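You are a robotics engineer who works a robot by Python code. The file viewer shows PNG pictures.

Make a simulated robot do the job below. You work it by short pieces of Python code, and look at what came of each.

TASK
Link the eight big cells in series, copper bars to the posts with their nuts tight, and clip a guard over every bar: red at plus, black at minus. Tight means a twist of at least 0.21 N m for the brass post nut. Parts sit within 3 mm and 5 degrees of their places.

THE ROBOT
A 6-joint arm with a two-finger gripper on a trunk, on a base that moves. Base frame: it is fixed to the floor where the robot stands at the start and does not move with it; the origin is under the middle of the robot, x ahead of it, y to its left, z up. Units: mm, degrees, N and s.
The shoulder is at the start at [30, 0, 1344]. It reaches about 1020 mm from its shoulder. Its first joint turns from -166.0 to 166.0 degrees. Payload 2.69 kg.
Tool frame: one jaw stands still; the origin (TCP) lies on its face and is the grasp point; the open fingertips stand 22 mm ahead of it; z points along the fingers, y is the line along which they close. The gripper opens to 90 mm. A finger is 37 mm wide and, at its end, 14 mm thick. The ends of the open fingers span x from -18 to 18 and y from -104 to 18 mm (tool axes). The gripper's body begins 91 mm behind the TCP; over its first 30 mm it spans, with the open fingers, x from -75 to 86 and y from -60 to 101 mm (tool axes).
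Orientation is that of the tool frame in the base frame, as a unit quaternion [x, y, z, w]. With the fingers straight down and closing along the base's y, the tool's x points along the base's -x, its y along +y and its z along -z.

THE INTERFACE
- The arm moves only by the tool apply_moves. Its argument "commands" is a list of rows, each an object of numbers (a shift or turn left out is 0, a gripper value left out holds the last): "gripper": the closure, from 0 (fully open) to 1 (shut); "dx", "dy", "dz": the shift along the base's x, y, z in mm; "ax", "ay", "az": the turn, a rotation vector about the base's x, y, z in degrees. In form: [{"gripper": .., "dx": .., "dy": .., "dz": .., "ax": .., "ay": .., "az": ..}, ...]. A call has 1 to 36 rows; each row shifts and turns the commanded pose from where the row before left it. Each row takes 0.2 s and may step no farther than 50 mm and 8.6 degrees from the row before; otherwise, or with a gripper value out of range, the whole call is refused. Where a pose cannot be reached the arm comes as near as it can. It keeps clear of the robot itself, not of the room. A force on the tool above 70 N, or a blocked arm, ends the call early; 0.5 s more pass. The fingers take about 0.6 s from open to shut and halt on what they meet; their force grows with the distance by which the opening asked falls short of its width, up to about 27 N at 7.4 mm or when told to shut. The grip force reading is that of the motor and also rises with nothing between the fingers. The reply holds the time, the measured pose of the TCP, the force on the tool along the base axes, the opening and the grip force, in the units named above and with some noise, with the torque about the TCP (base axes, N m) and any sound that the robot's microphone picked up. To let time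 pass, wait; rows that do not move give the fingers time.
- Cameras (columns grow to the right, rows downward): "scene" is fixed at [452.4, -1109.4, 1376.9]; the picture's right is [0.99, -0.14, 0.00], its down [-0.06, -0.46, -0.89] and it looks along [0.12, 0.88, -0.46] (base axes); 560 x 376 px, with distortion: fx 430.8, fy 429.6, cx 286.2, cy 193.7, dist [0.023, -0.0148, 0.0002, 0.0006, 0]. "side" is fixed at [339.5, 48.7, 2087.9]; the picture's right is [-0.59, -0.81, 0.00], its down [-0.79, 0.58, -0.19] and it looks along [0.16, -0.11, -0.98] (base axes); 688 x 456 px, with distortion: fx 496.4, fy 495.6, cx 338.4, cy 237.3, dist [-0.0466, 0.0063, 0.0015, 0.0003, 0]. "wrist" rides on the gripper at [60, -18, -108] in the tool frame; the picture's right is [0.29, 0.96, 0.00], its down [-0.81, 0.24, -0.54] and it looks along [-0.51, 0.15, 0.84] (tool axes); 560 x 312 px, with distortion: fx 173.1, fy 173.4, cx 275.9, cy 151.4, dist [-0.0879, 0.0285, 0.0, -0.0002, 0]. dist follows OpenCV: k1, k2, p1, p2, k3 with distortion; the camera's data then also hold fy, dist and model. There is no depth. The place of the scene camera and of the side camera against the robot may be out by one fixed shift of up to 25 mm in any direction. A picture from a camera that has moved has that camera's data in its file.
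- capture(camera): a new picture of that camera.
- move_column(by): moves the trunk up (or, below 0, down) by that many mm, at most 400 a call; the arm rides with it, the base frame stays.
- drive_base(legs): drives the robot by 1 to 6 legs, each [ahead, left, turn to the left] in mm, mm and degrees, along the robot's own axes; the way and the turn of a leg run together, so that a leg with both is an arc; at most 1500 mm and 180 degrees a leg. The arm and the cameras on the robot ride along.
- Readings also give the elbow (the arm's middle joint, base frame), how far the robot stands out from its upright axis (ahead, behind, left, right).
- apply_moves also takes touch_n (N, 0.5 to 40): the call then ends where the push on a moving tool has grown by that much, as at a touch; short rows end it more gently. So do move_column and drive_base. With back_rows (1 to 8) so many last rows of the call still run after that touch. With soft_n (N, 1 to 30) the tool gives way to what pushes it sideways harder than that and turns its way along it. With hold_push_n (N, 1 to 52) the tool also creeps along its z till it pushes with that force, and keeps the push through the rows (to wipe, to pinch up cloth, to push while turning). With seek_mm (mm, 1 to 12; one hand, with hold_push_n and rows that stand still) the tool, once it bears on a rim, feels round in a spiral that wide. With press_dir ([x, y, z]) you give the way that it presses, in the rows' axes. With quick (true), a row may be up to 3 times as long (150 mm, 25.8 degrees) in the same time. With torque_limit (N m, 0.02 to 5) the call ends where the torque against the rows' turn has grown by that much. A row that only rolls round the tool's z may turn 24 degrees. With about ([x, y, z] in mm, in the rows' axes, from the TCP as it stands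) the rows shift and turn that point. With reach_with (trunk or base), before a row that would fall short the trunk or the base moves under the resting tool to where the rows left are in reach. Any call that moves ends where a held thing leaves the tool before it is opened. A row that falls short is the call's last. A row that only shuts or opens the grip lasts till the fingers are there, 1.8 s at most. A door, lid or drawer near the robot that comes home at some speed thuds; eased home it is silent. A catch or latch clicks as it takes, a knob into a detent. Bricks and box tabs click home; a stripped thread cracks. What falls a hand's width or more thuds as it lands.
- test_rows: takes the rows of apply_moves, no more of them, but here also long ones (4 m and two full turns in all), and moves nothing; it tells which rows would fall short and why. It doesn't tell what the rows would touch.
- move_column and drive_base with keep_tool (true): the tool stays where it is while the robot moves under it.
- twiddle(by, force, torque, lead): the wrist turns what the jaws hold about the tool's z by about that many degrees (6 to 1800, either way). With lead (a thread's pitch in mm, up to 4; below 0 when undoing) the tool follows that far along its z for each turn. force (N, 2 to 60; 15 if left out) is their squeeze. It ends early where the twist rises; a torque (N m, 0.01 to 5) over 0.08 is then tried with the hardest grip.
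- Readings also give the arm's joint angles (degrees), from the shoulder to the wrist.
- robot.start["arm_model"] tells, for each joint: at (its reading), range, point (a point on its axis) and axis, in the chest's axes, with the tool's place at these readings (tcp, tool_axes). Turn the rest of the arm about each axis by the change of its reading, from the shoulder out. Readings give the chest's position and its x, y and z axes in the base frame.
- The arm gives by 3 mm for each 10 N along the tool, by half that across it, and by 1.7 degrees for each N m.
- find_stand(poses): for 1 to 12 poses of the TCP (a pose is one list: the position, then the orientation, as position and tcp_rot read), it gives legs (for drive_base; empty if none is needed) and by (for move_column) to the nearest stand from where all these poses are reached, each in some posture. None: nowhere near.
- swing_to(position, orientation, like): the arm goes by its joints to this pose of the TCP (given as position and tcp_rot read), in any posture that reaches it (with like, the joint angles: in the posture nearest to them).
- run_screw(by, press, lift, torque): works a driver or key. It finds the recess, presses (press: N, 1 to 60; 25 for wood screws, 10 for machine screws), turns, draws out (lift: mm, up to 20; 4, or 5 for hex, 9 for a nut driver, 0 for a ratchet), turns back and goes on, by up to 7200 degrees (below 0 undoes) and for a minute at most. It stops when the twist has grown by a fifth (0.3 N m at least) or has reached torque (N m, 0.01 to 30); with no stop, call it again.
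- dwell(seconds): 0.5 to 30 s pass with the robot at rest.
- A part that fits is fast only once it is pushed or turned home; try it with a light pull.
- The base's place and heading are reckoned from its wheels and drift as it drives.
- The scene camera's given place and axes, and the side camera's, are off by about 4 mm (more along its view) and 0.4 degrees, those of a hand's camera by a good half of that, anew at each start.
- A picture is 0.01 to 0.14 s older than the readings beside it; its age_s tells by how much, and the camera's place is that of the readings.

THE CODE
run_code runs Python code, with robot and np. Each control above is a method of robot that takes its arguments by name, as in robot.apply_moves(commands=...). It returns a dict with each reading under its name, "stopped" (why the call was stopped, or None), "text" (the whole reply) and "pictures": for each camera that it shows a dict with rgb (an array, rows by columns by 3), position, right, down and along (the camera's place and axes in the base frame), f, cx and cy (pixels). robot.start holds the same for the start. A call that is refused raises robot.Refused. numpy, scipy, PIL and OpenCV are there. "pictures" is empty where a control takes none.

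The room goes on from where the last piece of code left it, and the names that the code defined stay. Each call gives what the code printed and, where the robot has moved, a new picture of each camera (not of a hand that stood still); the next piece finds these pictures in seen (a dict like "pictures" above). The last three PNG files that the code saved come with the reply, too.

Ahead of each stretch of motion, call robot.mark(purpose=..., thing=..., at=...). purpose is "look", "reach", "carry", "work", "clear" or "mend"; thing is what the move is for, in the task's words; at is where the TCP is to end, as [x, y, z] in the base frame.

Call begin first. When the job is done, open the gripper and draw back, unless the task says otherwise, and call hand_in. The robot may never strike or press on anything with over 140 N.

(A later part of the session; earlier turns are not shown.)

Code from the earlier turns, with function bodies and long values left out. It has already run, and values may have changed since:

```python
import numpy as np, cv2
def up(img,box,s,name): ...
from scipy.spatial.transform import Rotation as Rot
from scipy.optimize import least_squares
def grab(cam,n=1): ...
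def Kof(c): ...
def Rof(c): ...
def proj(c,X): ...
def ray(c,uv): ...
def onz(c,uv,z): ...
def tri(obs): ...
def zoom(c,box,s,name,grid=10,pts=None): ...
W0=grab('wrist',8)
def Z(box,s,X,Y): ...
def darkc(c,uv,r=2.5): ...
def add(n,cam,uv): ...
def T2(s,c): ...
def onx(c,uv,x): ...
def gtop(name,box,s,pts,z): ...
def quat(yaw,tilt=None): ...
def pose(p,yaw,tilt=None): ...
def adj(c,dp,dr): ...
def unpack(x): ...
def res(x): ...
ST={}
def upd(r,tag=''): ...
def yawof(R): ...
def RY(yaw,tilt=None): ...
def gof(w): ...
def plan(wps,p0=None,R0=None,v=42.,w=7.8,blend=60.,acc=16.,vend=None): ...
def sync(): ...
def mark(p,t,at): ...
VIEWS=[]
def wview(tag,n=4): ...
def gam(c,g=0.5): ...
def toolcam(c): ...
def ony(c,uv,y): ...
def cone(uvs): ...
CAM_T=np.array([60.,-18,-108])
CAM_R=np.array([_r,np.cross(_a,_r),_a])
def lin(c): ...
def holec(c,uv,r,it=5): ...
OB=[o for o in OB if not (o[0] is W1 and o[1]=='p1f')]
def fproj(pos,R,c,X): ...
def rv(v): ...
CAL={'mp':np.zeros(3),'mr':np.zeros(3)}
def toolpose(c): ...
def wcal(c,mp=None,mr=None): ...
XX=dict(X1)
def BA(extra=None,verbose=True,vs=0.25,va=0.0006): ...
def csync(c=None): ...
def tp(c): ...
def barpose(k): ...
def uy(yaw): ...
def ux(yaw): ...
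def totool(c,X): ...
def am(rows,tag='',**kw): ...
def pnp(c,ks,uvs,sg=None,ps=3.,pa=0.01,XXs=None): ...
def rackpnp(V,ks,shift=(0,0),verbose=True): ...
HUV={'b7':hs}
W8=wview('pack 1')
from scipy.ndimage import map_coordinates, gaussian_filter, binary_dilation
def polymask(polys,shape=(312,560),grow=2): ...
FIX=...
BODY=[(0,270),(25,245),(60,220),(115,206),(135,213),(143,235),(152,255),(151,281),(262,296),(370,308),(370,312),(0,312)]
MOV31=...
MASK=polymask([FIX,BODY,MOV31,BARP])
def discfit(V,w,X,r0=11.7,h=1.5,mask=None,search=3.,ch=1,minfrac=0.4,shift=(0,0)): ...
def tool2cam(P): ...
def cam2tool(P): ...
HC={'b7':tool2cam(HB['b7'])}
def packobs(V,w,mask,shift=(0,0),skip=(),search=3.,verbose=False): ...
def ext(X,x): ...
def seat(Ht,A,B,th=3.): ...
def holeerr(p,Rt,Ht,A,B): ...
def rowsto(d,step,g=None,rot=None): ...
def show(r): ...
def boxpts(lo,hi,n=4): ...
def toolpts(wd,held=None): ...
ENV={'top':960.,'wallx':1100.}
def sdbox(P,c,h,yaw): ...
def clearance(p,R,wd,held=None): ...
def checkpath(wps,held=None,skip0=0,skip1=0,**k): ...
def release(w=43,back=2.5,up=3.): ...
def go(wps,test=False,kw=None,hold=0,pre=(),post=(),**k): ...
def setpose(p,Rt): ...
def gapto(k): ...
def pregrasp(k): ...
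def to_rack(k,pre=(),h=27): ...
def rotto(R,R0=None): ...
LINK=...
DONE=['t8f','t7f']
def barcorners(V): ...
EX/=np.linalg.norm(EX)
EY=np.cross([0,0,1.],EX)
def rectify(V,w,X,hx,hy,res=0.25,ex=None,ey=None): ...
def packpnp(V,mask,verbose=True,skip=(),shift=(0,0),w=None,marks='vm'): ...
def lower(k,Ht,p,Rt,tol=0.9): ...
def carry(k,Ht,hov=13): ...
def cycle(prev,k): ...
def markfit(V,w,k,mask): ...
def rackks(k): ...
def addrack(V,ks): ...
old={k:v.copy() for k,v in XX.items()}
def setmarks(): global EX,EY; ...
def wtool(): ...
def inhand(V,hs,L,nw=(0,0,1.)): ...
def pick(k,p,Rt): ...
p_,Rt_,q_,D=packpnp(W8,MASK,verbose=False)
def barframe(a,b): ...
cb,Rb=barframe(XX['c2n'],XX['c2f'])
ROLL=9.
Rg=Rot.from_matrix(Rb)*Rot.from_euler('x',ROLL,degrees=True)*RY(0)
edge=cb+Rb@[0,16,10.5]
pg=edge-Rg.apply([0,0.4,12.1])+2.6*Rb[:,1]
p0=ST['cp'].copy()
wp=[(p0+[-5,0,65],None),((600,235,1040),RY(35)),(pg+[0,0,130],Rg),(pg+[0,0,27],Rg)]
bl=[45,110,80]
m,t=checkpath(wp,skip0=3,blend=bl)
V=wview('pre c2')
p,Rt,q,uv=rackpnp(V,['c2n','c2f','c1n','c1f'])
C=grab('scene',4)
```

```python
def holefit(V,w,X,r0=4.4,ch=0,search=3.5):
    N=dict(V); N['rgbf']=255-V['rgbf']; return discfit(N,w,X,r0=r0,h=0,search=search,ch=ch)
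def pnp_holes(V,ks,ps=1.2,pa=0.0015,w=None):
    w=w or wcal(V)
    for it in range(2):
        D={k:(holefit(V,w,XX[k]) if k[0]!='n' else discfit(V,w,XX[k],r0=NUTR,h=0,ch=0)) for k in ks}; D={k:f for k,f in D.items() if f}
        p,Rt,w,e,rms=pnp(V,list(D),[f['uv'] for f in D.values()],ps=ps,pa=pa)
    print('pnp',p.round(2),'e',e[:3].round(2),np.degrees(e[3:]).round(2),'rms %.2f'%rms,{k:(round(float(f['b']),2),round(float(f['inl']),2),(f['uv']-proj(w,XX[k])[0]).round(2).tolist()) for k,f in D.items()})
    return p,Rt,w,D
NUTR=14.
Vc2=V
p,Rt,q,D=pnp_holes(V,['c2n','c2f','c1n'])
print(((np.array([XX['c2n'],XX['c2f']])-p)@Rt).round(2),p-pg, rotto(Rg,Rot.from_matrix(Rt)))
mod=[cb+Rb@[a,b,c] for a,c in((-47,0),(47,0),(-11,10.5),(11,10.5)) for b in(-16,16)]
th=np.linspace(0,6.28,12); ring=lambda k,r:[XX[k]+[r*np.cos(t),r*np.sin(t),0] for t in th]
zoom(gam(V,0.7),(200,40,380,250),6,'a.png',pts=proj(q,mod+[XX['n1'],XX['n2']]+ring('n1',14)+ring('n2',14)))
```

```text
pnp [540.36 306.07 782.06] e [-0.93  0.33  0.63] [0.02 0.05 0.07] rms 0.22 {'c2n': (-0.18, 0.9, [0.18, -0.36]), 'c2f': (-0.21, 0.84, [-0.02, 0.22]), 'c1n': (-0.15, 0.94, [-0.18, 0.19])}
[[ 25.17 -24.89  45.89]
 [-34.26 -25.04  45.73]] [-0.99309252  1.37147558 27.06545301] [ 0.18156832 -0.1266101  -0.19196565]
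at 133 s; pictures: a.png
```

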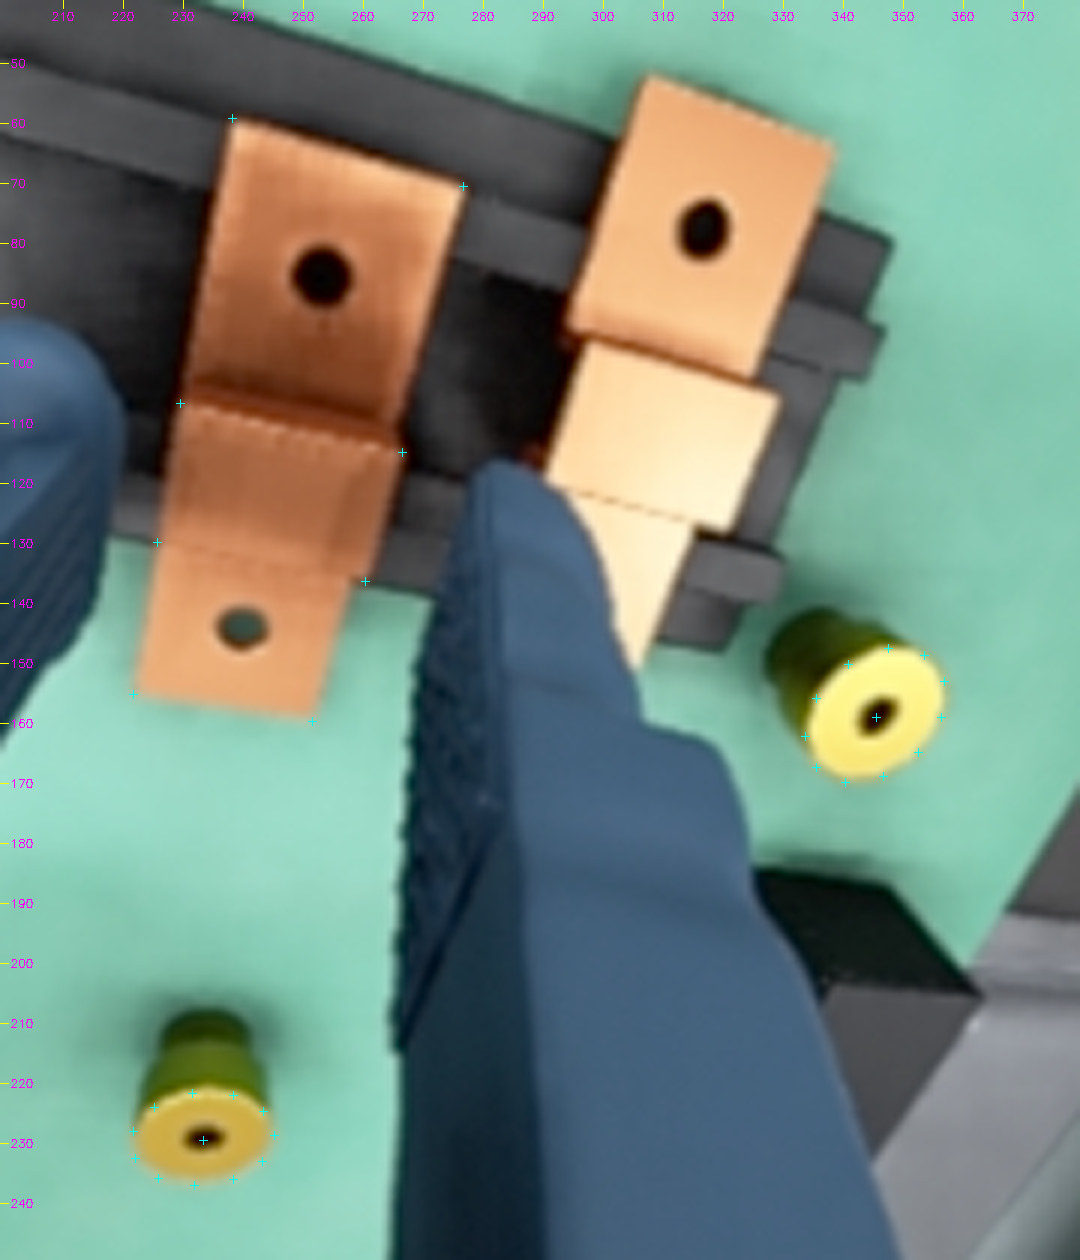

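```python
for k,f in D.items(): OB.append((Vc2,k,f['uv'],0.15))
for k in('n1','n2'):
    f=holefit(Vc2,q,XX[k],r0=4.2); print(k,f['uv'],f['b'],f['inl']); OB.append((Vc2,k,f['uv'],0.15))
setpose(p,Rt); d=pg-p
r=am(rowsto([d[0],d[1],-5],6)+rowsto([0,0,d[2]+5+4],5)+rowsto([0,0,-6],1.3),touch_n=3.5)
V=wview('down c2'); p,Rt,q,D=pnp_holes(V,['c2n','c2f','c1n']); print(p-pg,((np.array([XX['c2n'],XX['c2f']])-p)@Rt).round(2),((edge-p)@Rt).round(2))
zoom(gam(V,0.7),(170,30,370,200),6,'a.png',pts=proj(q,mod))
```

```text
n1 [345.79297566 158.86921466] -0.3017108491683237 0.86197170987943
n2 [233.54631951 229.24877466] -0.39083293755190923 0.9503177878704948
t 135.3 p [542.5, 302.8, 758.2] yaw -1.28 zaxis [-0.1229  0.1552] F [-0.9, -0.2, 0.8] T [-0.07, 0.0, 0.01] w 41.2 0.1 stop stopped in row 9: the force on the tool changed by as much as was asked; the commanded pose now lies on the ro []
   cam tool [541.15 304.02 758.86] yaw -1.36 [-0.1232  0.1552]
pnp [540.66 303.63 757.98] e [-0.49 -0.39 -0.87] [0.02 0.05 0.09] rms 0.20 {'c2n': (-0.08, 0.85, [0.14, -0.35]), 'c2f': (-0.2, 0.71, [-0.03, 0.22]), 'c1n': (-0.03, 0.9, [-0.12, 0.19])}
[-0.69075104 -1.07076169  2.98985346] [[ 28.69 -18.83  22.69]
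 [-30.75 -18.96  22.62]] [-1.06 -1.48 14.71]
at 135 s; pictures: scene, wrist, side, a.png
```

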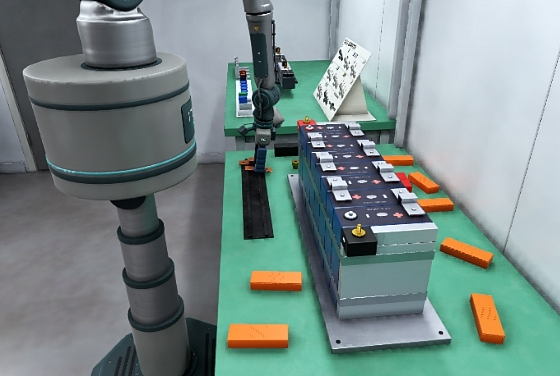

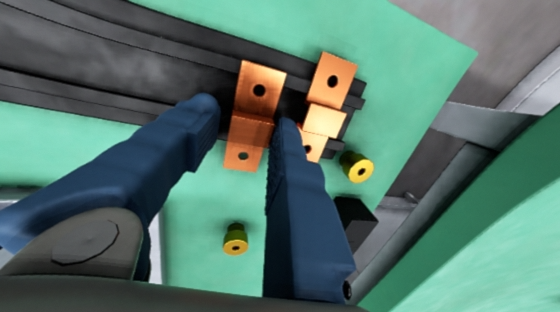

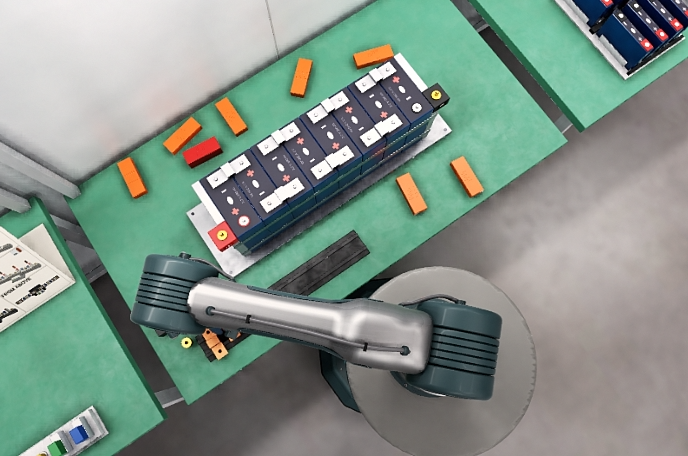

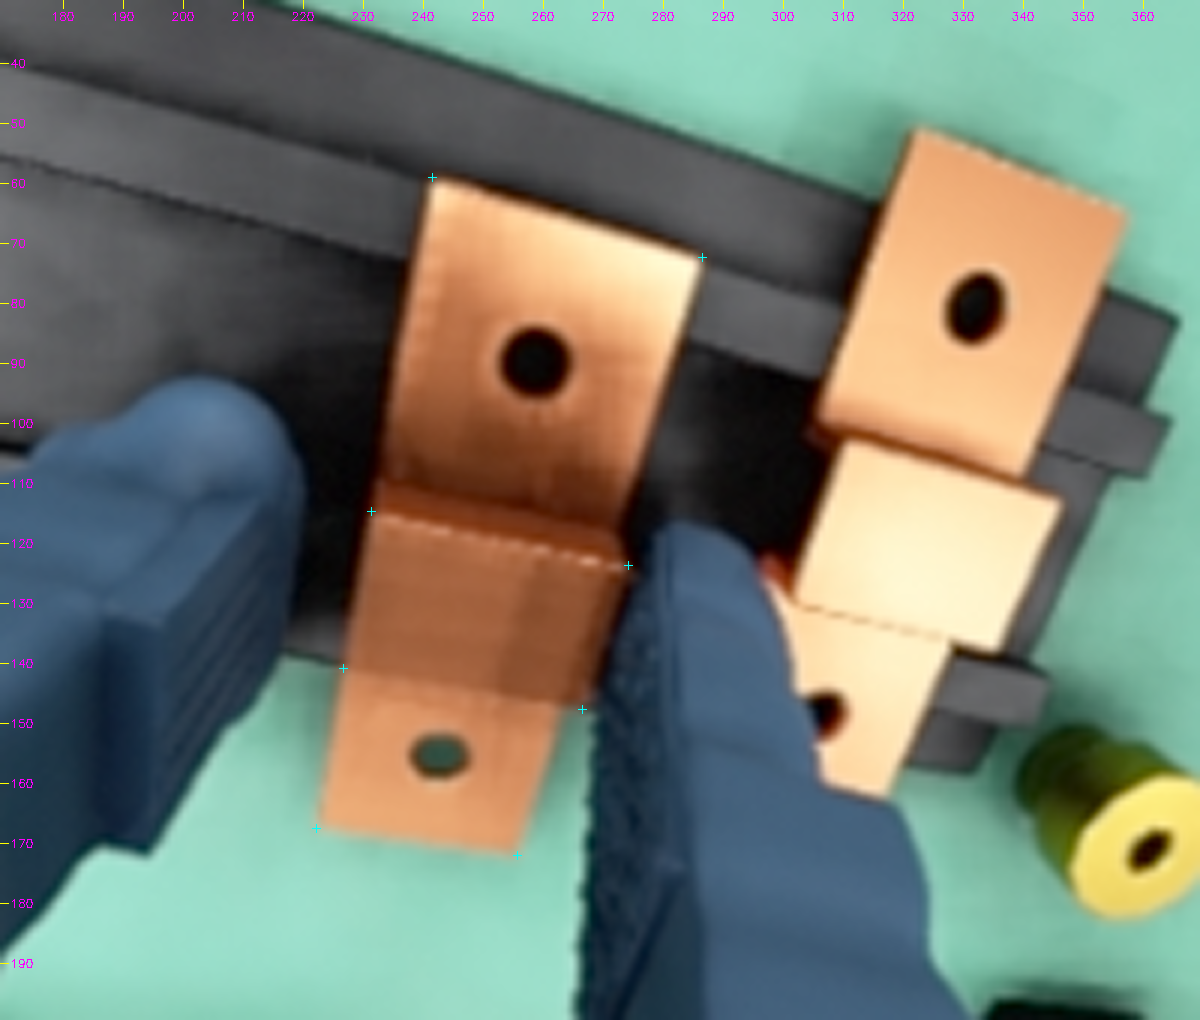

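```python
Vd=V
r=am([dict(gripper=gof(36),dy=-0.5,dz=-0.2),dict(gripper=gof(32),dy=-0.3,dz=-0.6),dict(gripper=gof(22)),dict(gripper=gof(22))])
V=wview('grip c2')
def fitbar(V,L,HL,guess,mask=None,ch=0,verbose=True):
    """pose of a held bar in the tool frame from its holes and clear edges"""
    q=wtool(); c0,R0=guess
    def model(e): return c0+e[:3],rv(e[3:])@R0
    e=np.zeros(6); g=V['rgbf']; col=g[:,:,0]-0.5*g[:,:,2] if ch==0 else g.mean(2)
    for it in range(4):
        c,R=model(e); hs=[]
        for x in (-L/2,L/2):
            X=c+R@[x,0,0]; N=dict(V); N['rgbf']=255-np.repeat(col[:,:,None],3,2); f=discfit(N,q,X,r0=4.4,h=0,search=3.5 if it<1 else 1.5,ch=0); hs.append(f['uv'] if f else None)
        segs=[((-HL,-13,0),(-HL,13,0)),((-HL+2,-16,0),(-17,-16,0)),((-HL+2,16,0),(-22,16,0)),((HL,-13,0),(HL,13,0)),((28,-16,0),(HL-2,-16,0)),((28,16,0),(HL-2,16,0))]
        Pm=[];Nn=[];Qo=[]; cc=proj(q,c)[0]
        for a,b in segs:
            M=np.linspace(a,b,12); U=proj(q,c+M@R.T); t=U[-1]-U[0]; n=np.array([t[1],-t[0]])/np.linalg.norm(t)
            out=np.array([np.sign(a[0]),0,0]) if a[0]==b[0] else np.array([0,np.sign(a[1]),0]); n*=np.sign((proj(q,c+R@(M[5]+out))[0]-U[5])@n)
            ss=np.arange(-3.5,3.51,0.1) if it<1 else np.arange(-2.2,2.21,0.1); P=U[:,None]+ss[None,:,None]*n; v=map_coordinates(col,[P[...,1],P[...,0]],order=1)
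            gr=v[:,:-14]-v[:,14:]; sm=ss[7:-7]; st=gr.max(1); wg=np.clip(gr-0.6*st[:,None],0,None); s=(wg*sm).sum(1)/(wg.sum(1)+1e-9)
            for j in np.where(st>20)[0]: Pm.append(M[j]);Nn.append(n);Qo.append(U[j]+s[j]*n)
        Pm,Nn,Qo=map(np.array,(Pm,Nn,Qo))
        def f(x):
            c,R=model(x[:6]); r=[(((proj(q,c+Pm@R.T)-Qo)*Nn).sum(1)+x[6])/0.35]
            for xx,u in zip((-L/2,L/2),hs):
                if u is not None: r.append((proj(q,c+R@[xx,0,0])[0]-u)/0.08)
            return np.concatenate(r+[x[:3]/3,x[3:6]/0.1,x[6:]/0.3])
        s=least_squares(f,np.r_[e,0],loss='soft_l1'); e=s.x[:6]
    c,R=model(e)
    if verbose: print('bar in hand',c.round(2),'rot vs tool',Rot.from_matrix(R@np.diag([-1,1,-1.])).as_rotvec(degrees=True).round(1),'holes',np.round([h for h in hs if h is not None],2).tolist(),'bias %.2f'%s.x[6],'cost %.1f'%s.cost,len(Pm))
    return c,R
g0=((cb-p)@Rt,Rt.T@Rb); print(g0[0],Rot.from_matrix(g0[1]@np.diag([-1,1,-1.])).as_rotvec(degrees=True).round(1))
fitbar(Vd,60,47,g0)
cH,RH=fitbar(V,60,47,(g0[0]+[0,1.8,0],g0[1]))
def barmod(c,R,HL=47): return [c+R@[a,b,z] for a,z in((-HL,0),(HL,0),(-11,10.5),(11,10.5)) for b in(-16,16)]
zoom(gam(V,0.7),(170,30,370,200),6,'a.png',pts=proj(wtool(),barmod(cH,RH)))
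```

```text
t 137.2 p [543.6, 303.0, 756.5] yaw -1.25 zaxis [-0.1248  0.1592] F [-0.2, 0.3, 0.4] T [0.01, -0.02, 0.01] w 30.7 23.3 stop  ['mean force: [-0.22, 0.34, 0.11]']
   cam tool [541.75 302.44 756.95] yaw -1.29 [-0.1258  0.1585]
[ -1.02830384 -18.89392314  22.65671268] [ 8.8 -0.1  0.1]
bar in hand [ -1.1  -18.89  22.78] rot vs tool [ 8.7 -0.2  0.1] holes [[258.82, 90.03], [242.8, 155.64]] bias 0.01 cost 2.1 72
bar in hand [ -0.54 -17.15  22.28] rot vs tool [ 9.  -0.5 -0. ] holes [[261.2, 89.99], [244.77, 156.06]] bias 0.04 cost 4.6 72
at 137 s; pictures: scene, wrist, side, a.png
```

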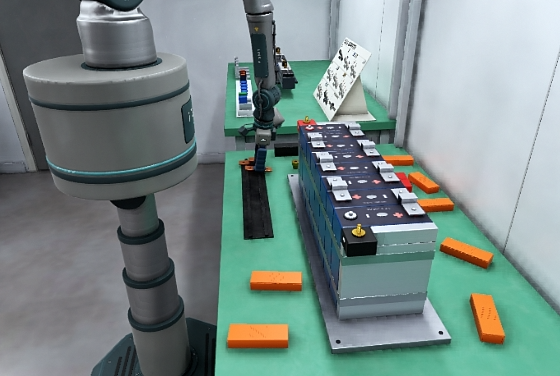

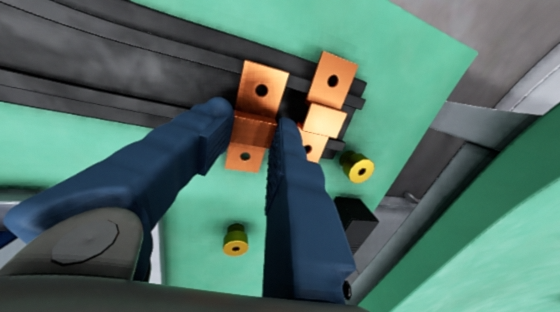

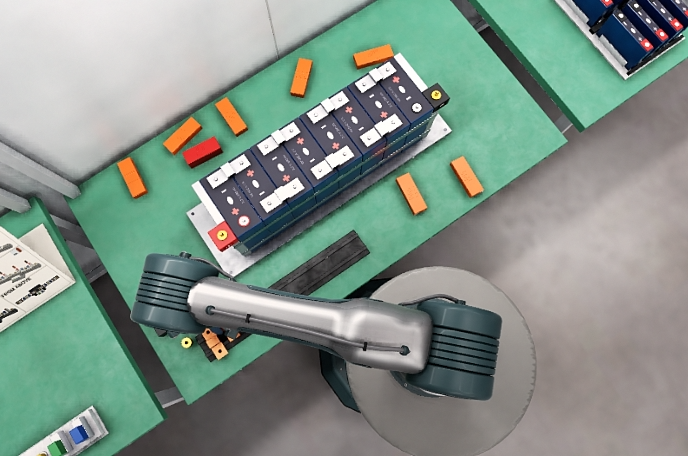

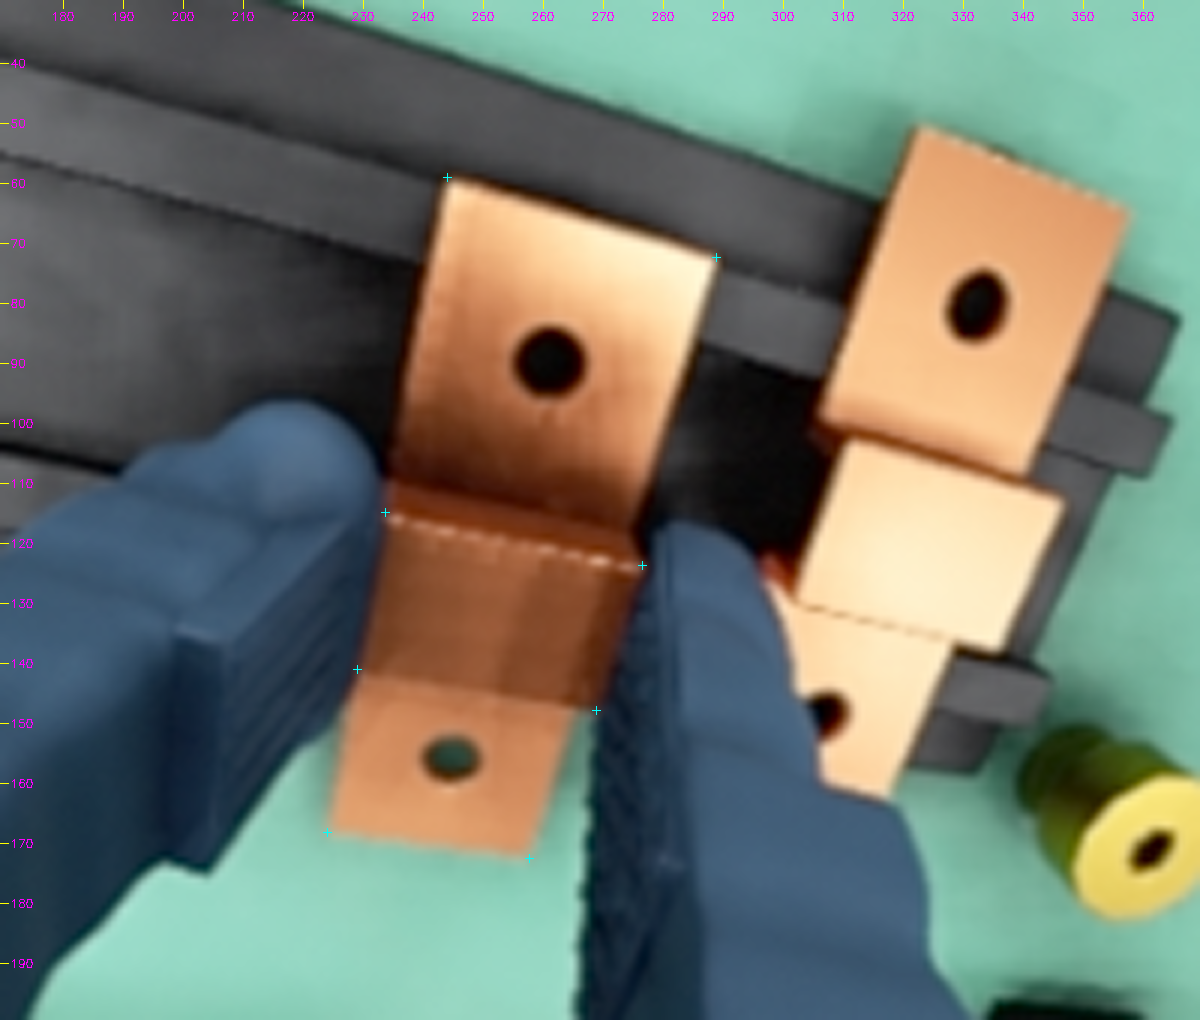

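```python
def seat2(cH,RH,A,B,th=2.3):
    """A: peg under the camera-side hole, B: the other"""
    A=A.copy();B=B.copy(); A[2]=B[2]=XX['t1n'][2]
    c,Rw=barframe(A,B); Rt=Rw@RH.T; return c+[0,0,th]-Rt@cH,Rot.from_matrix(Rt)
ps,Rs=seat2(cH,RH,XX['t1n'],XX['PR']); print(ps,Rs.as_matrix().round(3))
mark('carry','copper bar',ps)
r=go([(ST['cp']+[0,0,20],None)],acc=10)
V=wview('lift c2'); cH2,RH2=fitbar(V,60,47,(cH,RH))
zoom(gam(V,0.7),(170,30,370,200),6,'a.png',pts=proj(wtool(),barmod(cH2,RH2)))
```

```text
[666.99711854 118.01457951 973.13732623] [[-0.03  -0.987 -0.156]
 [-0.999  0.031 -0.004]
 [ 0.009  0.156 -0.988]]
t 138.0 p [542.1, 302.1, 777.1] yaw -1.25 zaxis [-0.1248  0.1592] F [-0.6, 0.4, -0.9] T [-0.01, -0.02, -0.02] w 30.7 24.1 stop  []
   rows 3 err [ 0.3 -0.3  0.1] [ 0.04 -0.07  0.03]
bar in hand [ -0.26 -17.12  21.4 ] rot vs tool [ 9.  -0.2  0. ] holes [[261.32, 89.97], [244.62, 156.23]] bias -0.09 cost 6.2 72
at 138 s; pictures: scene, wrist, side, a.png
```

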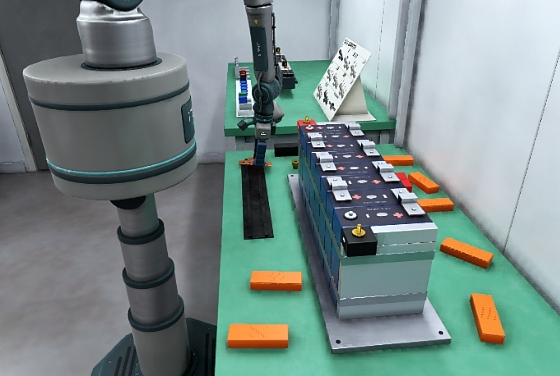

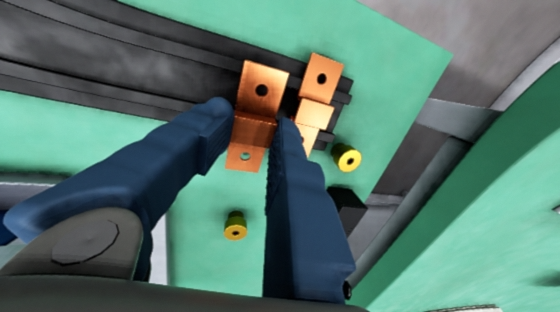

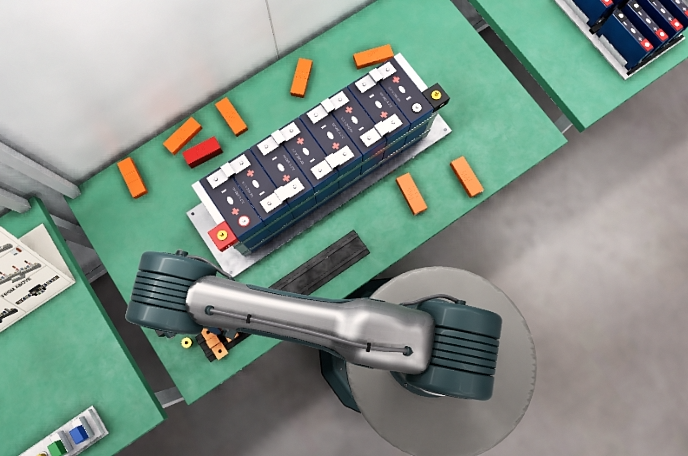

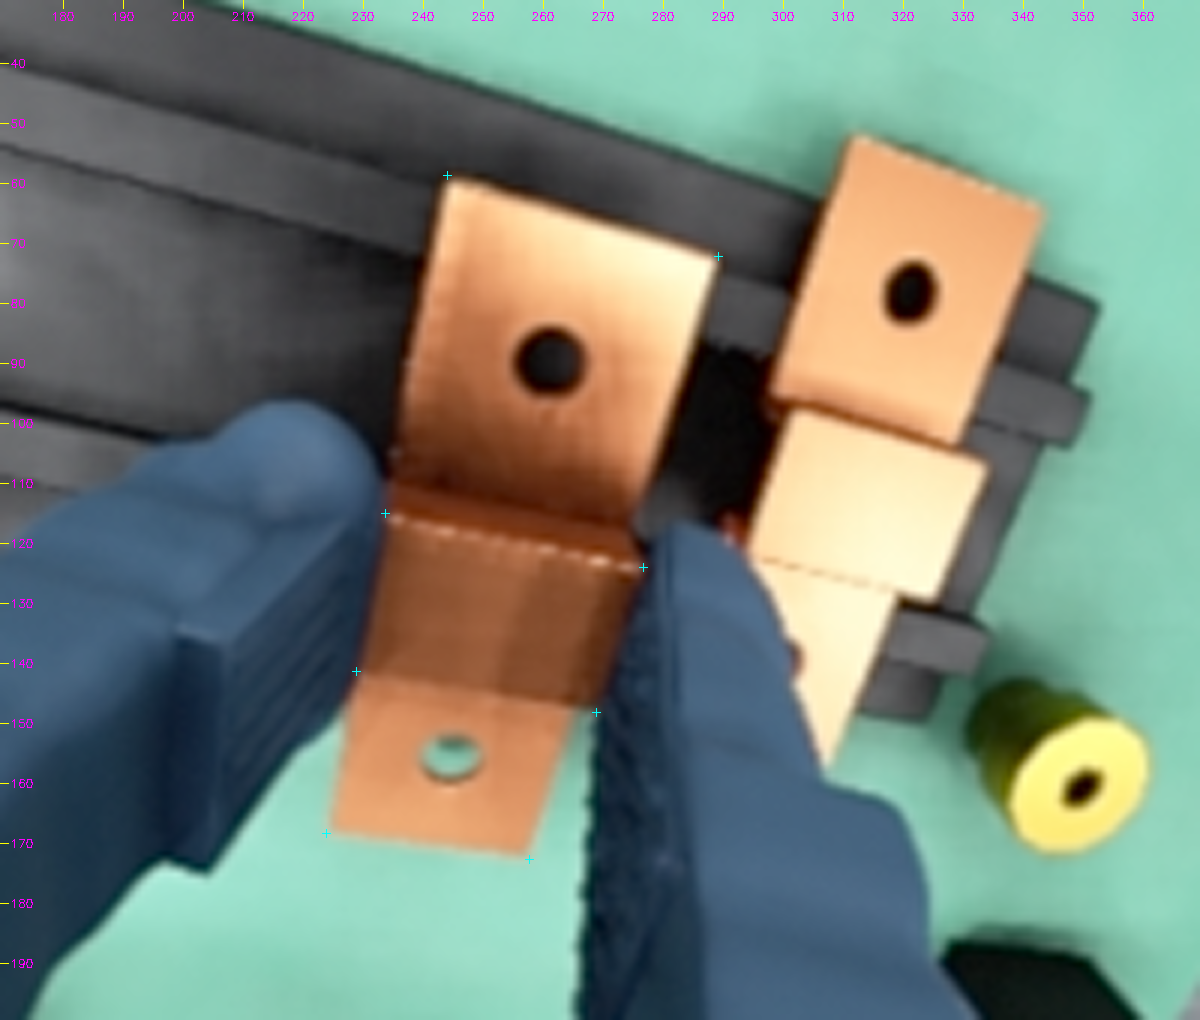

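```python
cH=(cH+cH2)/2; RH=Rot.from_matrix([RH,RH2]).mean().as_matrix()
XX['PR']=XX['t1n']+60*EY; XX['PB']=XX['t8n']-60*EY+[0,0,0.]
def heldmask(pts,mov=MOV31):
    h=cv2.convexHull(np.float32(proj(wtool(),pts))).reshape(-1,2); return polymask([FIX,BODY,mov,h])
MC=heldmask(barmod(cH,RH))
ps,Rs=seat2(cH,RH,XX['t1n'],XX['PR']); p0=ST['cp'].copy()
wp=[(p0+[0,0,110],None),((585,235,1060),Rot.from_euler('z',-38,degrees=True)*Rs),(ps+[0,0,70],Rs),(ps+[0,0,24],Rs)]; bl=[70,80,40]
m,t=checkpath(wp,held=((-47,-34,10),(47,0,27)),skip1=3,blend=bl,acc=12); assert m>8 and 'every row' in t
r=go(wp,blend=bl,acc=12)
V=wview('hover c2'); p,Rt,q,D=packpnp(V,MC,skip=DONE); setpose(p,Rt)
fitbar(V,60,47,(cH,RH))
Ht=np.array([cH+RH@[-30,0,0],cH+RH@[30,0,0]]); e=holeerr(p,Rt,Ht,XX['t1n'],XX['PR'])
zoom(V,(130,20,370,220),5.5,'a.png',pts=np.vstack([proj(q,[XX[a] for a in D]),proj(q,[XX['t1n']+[0,0,6],XX['PR']+[0,0,15.5]])]))
C=grab('scene',6); zoom(C,(285,85,335,140),18,'b.png')
```

```text
path 19 {'pack': (49.3, 15), 'posts': (37.1, 15), 'wall': (351.0, 15), 'drum': (213.6, 6)} ['every row is in reach']
t 142.2 p [668.0, 118.7, 997.2] yaw 88.73 zaxis [-0.1565 -0.0025] F [0.1, 0.1, 0.3] T [-0.01, 0.04, 0.0] w 30.7 23.9 stop  []
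   rows 19 err [1.1 0.6 0.5] [-0.01  0.03  0.36]
pnp [666.76 117.19 997.28] yaw 88.74 [-0.157  -0.0009] e [-2.05 -0.24  0.07] [-0.   -0.01  0.03] rms 0.07 v1 x1 m1
bar in hand [ -0.45 -17.11  21.7 ] rot vs tool [ 9.7 -0.6 -0.1] holes [[261.22, 90.1]] bias -0.17 cost 7.7 71
holes - pegs [[0.04, -0.76, 26.82], [-0.35, -0.75, 26.91]]
at 142 s; pictures: scene, wrist, side, a.png, b.png
```

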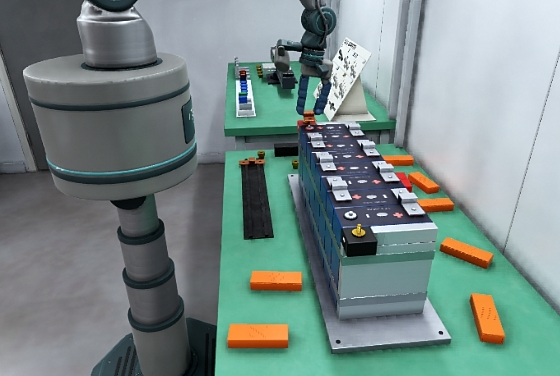

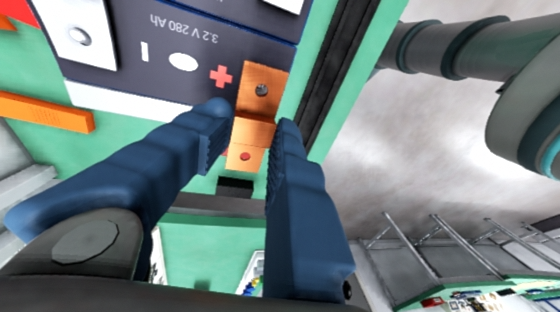

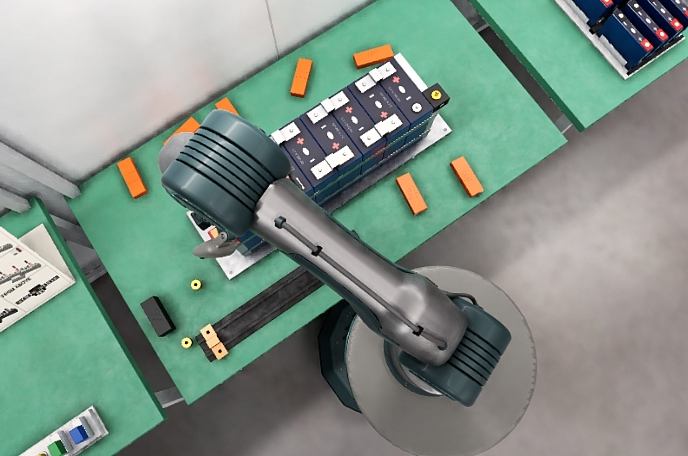

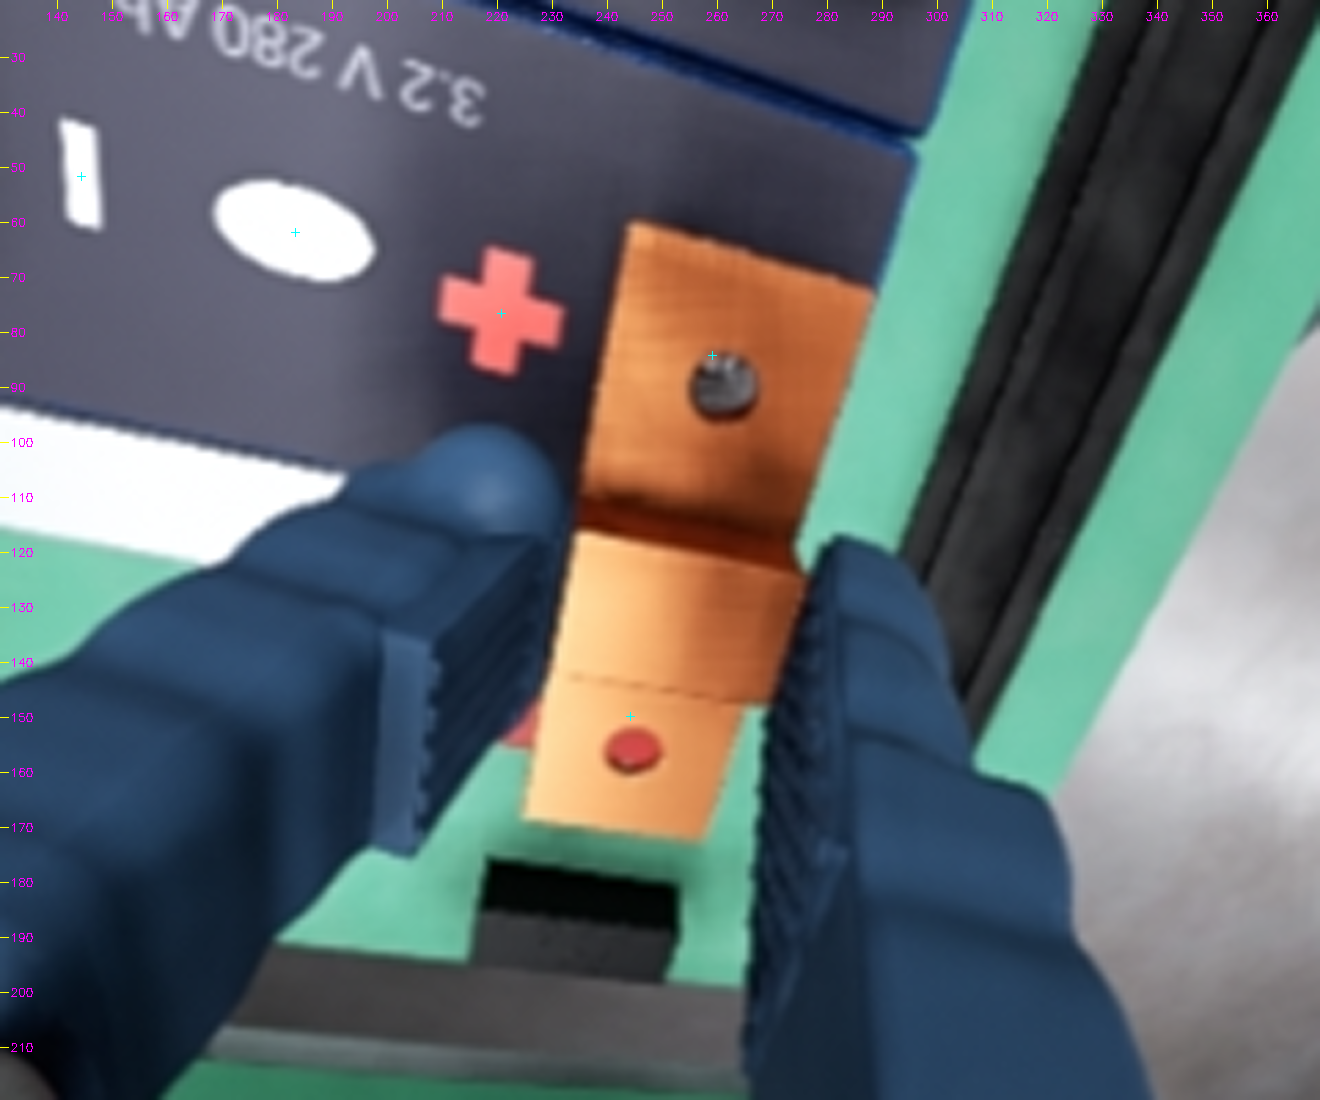

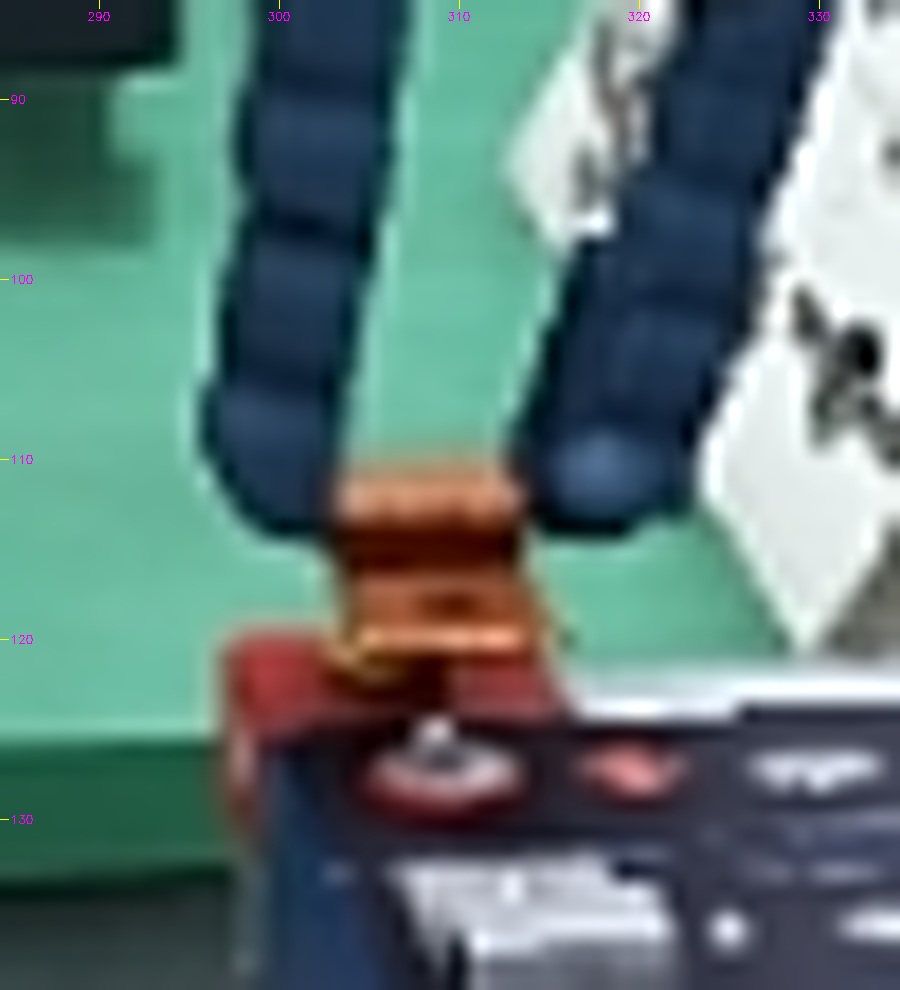

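```python
def lower2(Ht,A,B,p,Rt,mask,tag,mid=20.,tol=0.7,skip=()):
    for it in range(2):
        e=p+Ht@Rt.T-[A,B]; m=e.mean(0); dyaw=-np.degrees(np.cross((A-B)/np.linalg.norm(A-B),e[0]-e[1])[2]/np.linalg.norm(A-B))
        if np.abs(e[:,:2]).max()<tol or it==1: break
        am(rowsto([-m[0],-m[1],-(m[2]-mid)],2.5,rot=[0,0,dyaw*0.8]))
        V=wview('hover2 '+tag); p,Rt,q,D=packpnp(V,mask,skip=list(DONE)+list(skip)); holeerr(p,Rt,Ht,A,B)
    r=am(rowsto([-m[0]*.8,-m[1]*.8,-1.0],3,rot=[0,0,dyaw*.6])+rowsto([0,0,-(m[2]-1.0-2.2+1.8)],1.7),touch_n=3.)
    V=wview('seat '+tag); p,Rt,q,D=packpnp(V,mask,skip=list(DONE)+list(skip)); e=holeerr(p,Rt,Ht,A,B); setpose(p,Rt)
    return V,p,Rt,q,e
V,p,Rt,q,e=lower2(Ht,XX['t1n'],XX['PR'],p,Rt,MC,'c2',mid=21)
fitbar(V,60,47,(cH,RH))
zoom(V,(190,40,330,200),7,'a.png',pts=proj(q,[XX['t1n']+[0,0,6],XX['PR']+[0,0,15.5]]))
C=grab('scene',6); zoom(C,(285,85,335,140),18,'b.png')
```

```text
t 143.1 p [667.0, 118.3, 991.2] yaw 88.16 zaxis [-0.1566 -0.0017] F [1.1, -0.8, -1.1] T [0.04, 0.04, -0.01] w 30.7 23.6 stop  []
   cam tool [667.24 116.63 990.66] yaw 88.16 [-0.1605 -0.0002]
pnp [666.58 117.46 990.62] yaw 88.21 [-0.1602 -0.0004] e [-0.66  0.83 -0.03] [ 0.   -0.02  0.05] rms 0.08 v1 x1 m1
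holes - pegs [[-0.5, -0.63, 20.16], [-0.33, -0.64, 20.18]]
t 144.5 p [668.8, 118.2, 987.4] yaw 88.16 zaxis [-0.1566 -0.0017] F [-0.4, 0.7, -0.8] T [0.04, -0.01, 0.01] w 30.7 23.1 stop stopped in row 4: the force on the tool changed by as much as was asked; the commanded pose now lies on the ro []
   cam tool [668.74 120.52 988.46] yaw 88.14 [-0.1578 -0.0004]
pnp [667.21 118.81 987.92] yaw 88.18 [-0.1576 -0.0006] e [-1.53 -1.71 -0.54] [-0.01 -0.01  0.04] rms 0.07 v1 x1 m1
holes - pegs [[0.18, 0.71, 17.5], [0.38, 0.7, 17.51]]
bar in hand [ -0.42 -17.    21.36] rot vs tool [ 8.6 -0.1 -0.1] holes [[261.31, 90.27], [244.28, 156.45]] bias -0.06 cost 22.9 68
at 144 s; pictures: scene, wrist, side, a.png, b.png
```

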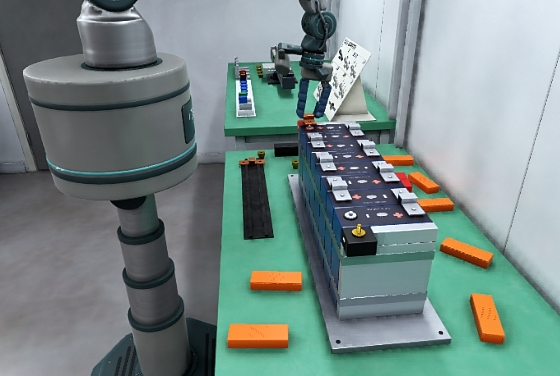

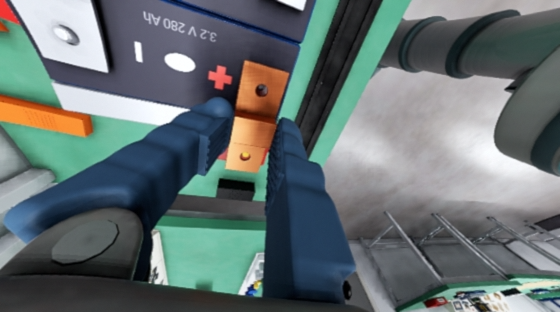

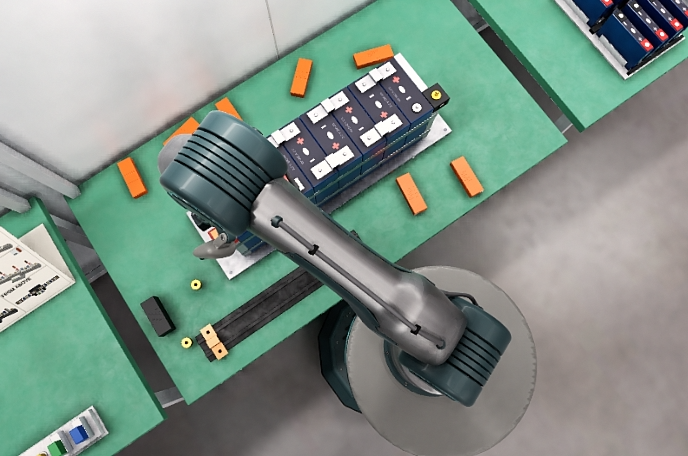

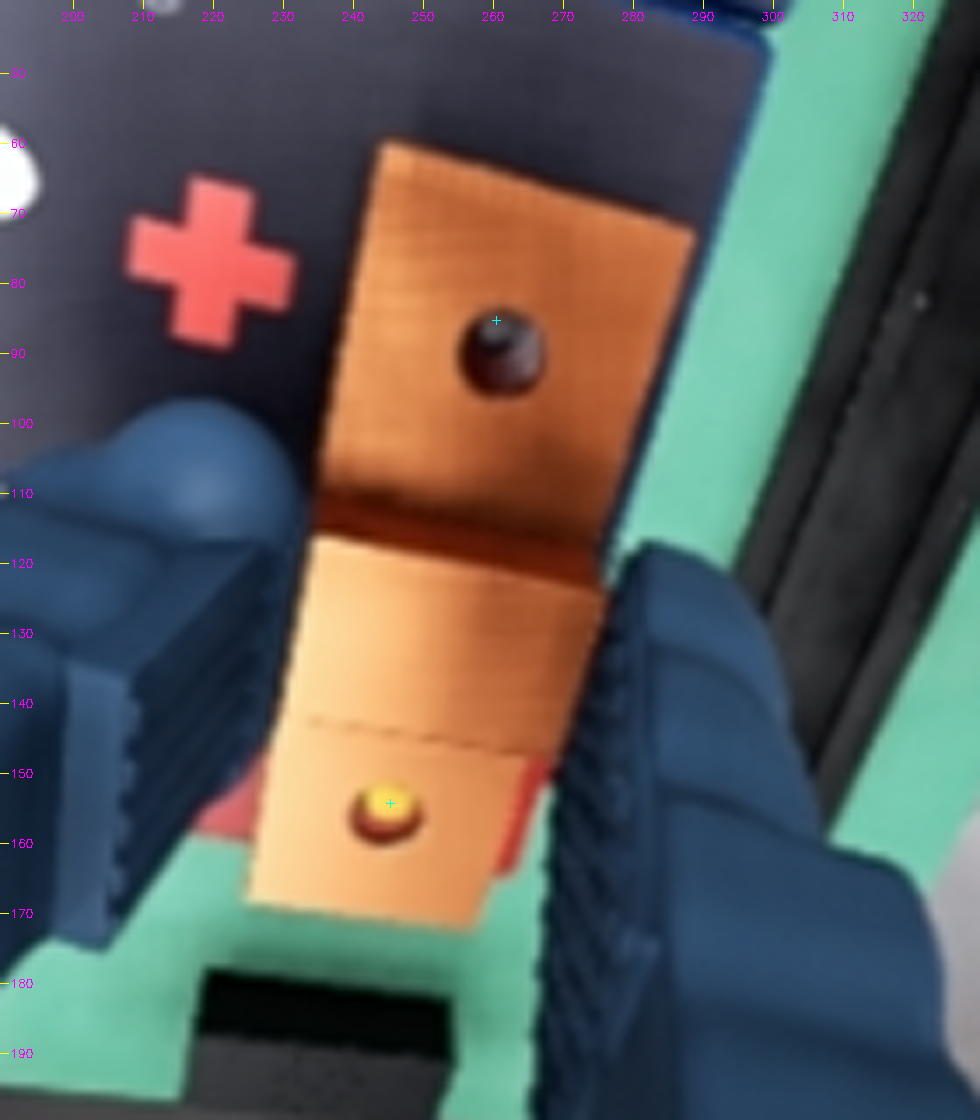

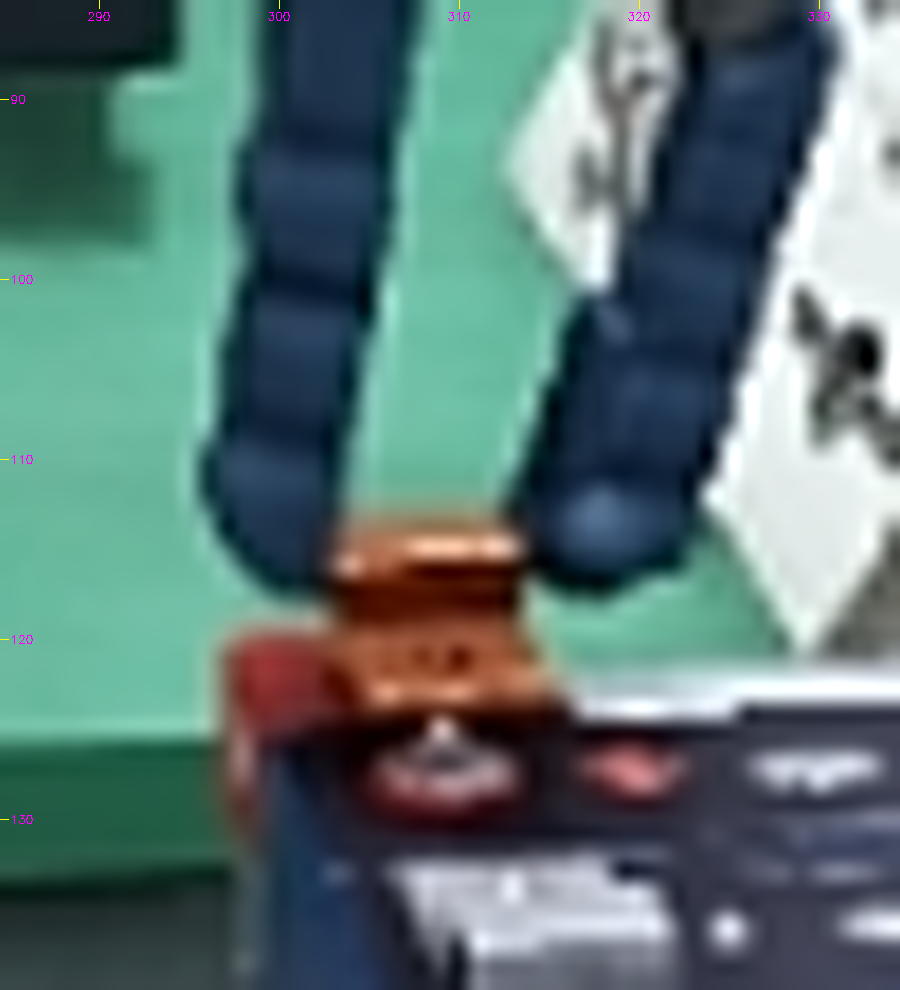

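```python
r=am(rowsto([-0.3,-0.6,0],3)+rowsto([0,0,-3],1.0)+rowsto([0,0,-14],1.7),touch_n=4.)
V=wview('seat c2'); p,Rt,q,D=packpnp(V,MC,skip=DONE); e=holeerr(p,Rt,Ht,XX['t1n'],XX['PR']); setpose(p,Rt)
fitbar(V,60,47,(cH,RH))
zoom(V,(190,40,330,200),7,'a.png',pts=proj(q,[XX['t1n']+[0,0,6],XX['PR']+[0,0,15.5]]))
C=grab('scene',6); zoom(C,(285,85,335,140),18,'b.png')
```

```text
t 147.7 p [666.7, 119.3, 972.9] yaw 88.16 zaxis [-0.1566 -0.0017] F [-0.2, 0.3, -0.8] T [0.01, 0.0, 0.03] w 30.7 23.6 stop stopped in row 13: the force on the tool changed by as much as was asked; the commanded pose now lies on the r []
   cam tool [666.62 118.7  974.08] yaw 88.05 [-0.1579  0.0002]
pnp [666.53 118.23 973.47] yaw 88.13 [-0.1574 -0.0001] e [-0.09 -0.47 -0.61] [-0.   -0.03  0.08] rms 0.09 v1 x1 m1
holes - pegs [[-0.52, 0.13, 3.04], [-0.27, 0.12, 3.08]]
bar in hand [ -0.22 -17.06  20.14] rot vs tool [ 7.5 -0.6 -0.1] holes [[260.98, 90.27], [244.65, 157.23]] bias -0.33 cost 4.0 55
at 148 s; pictures: scene, wrist, side, a.png, b.png
```

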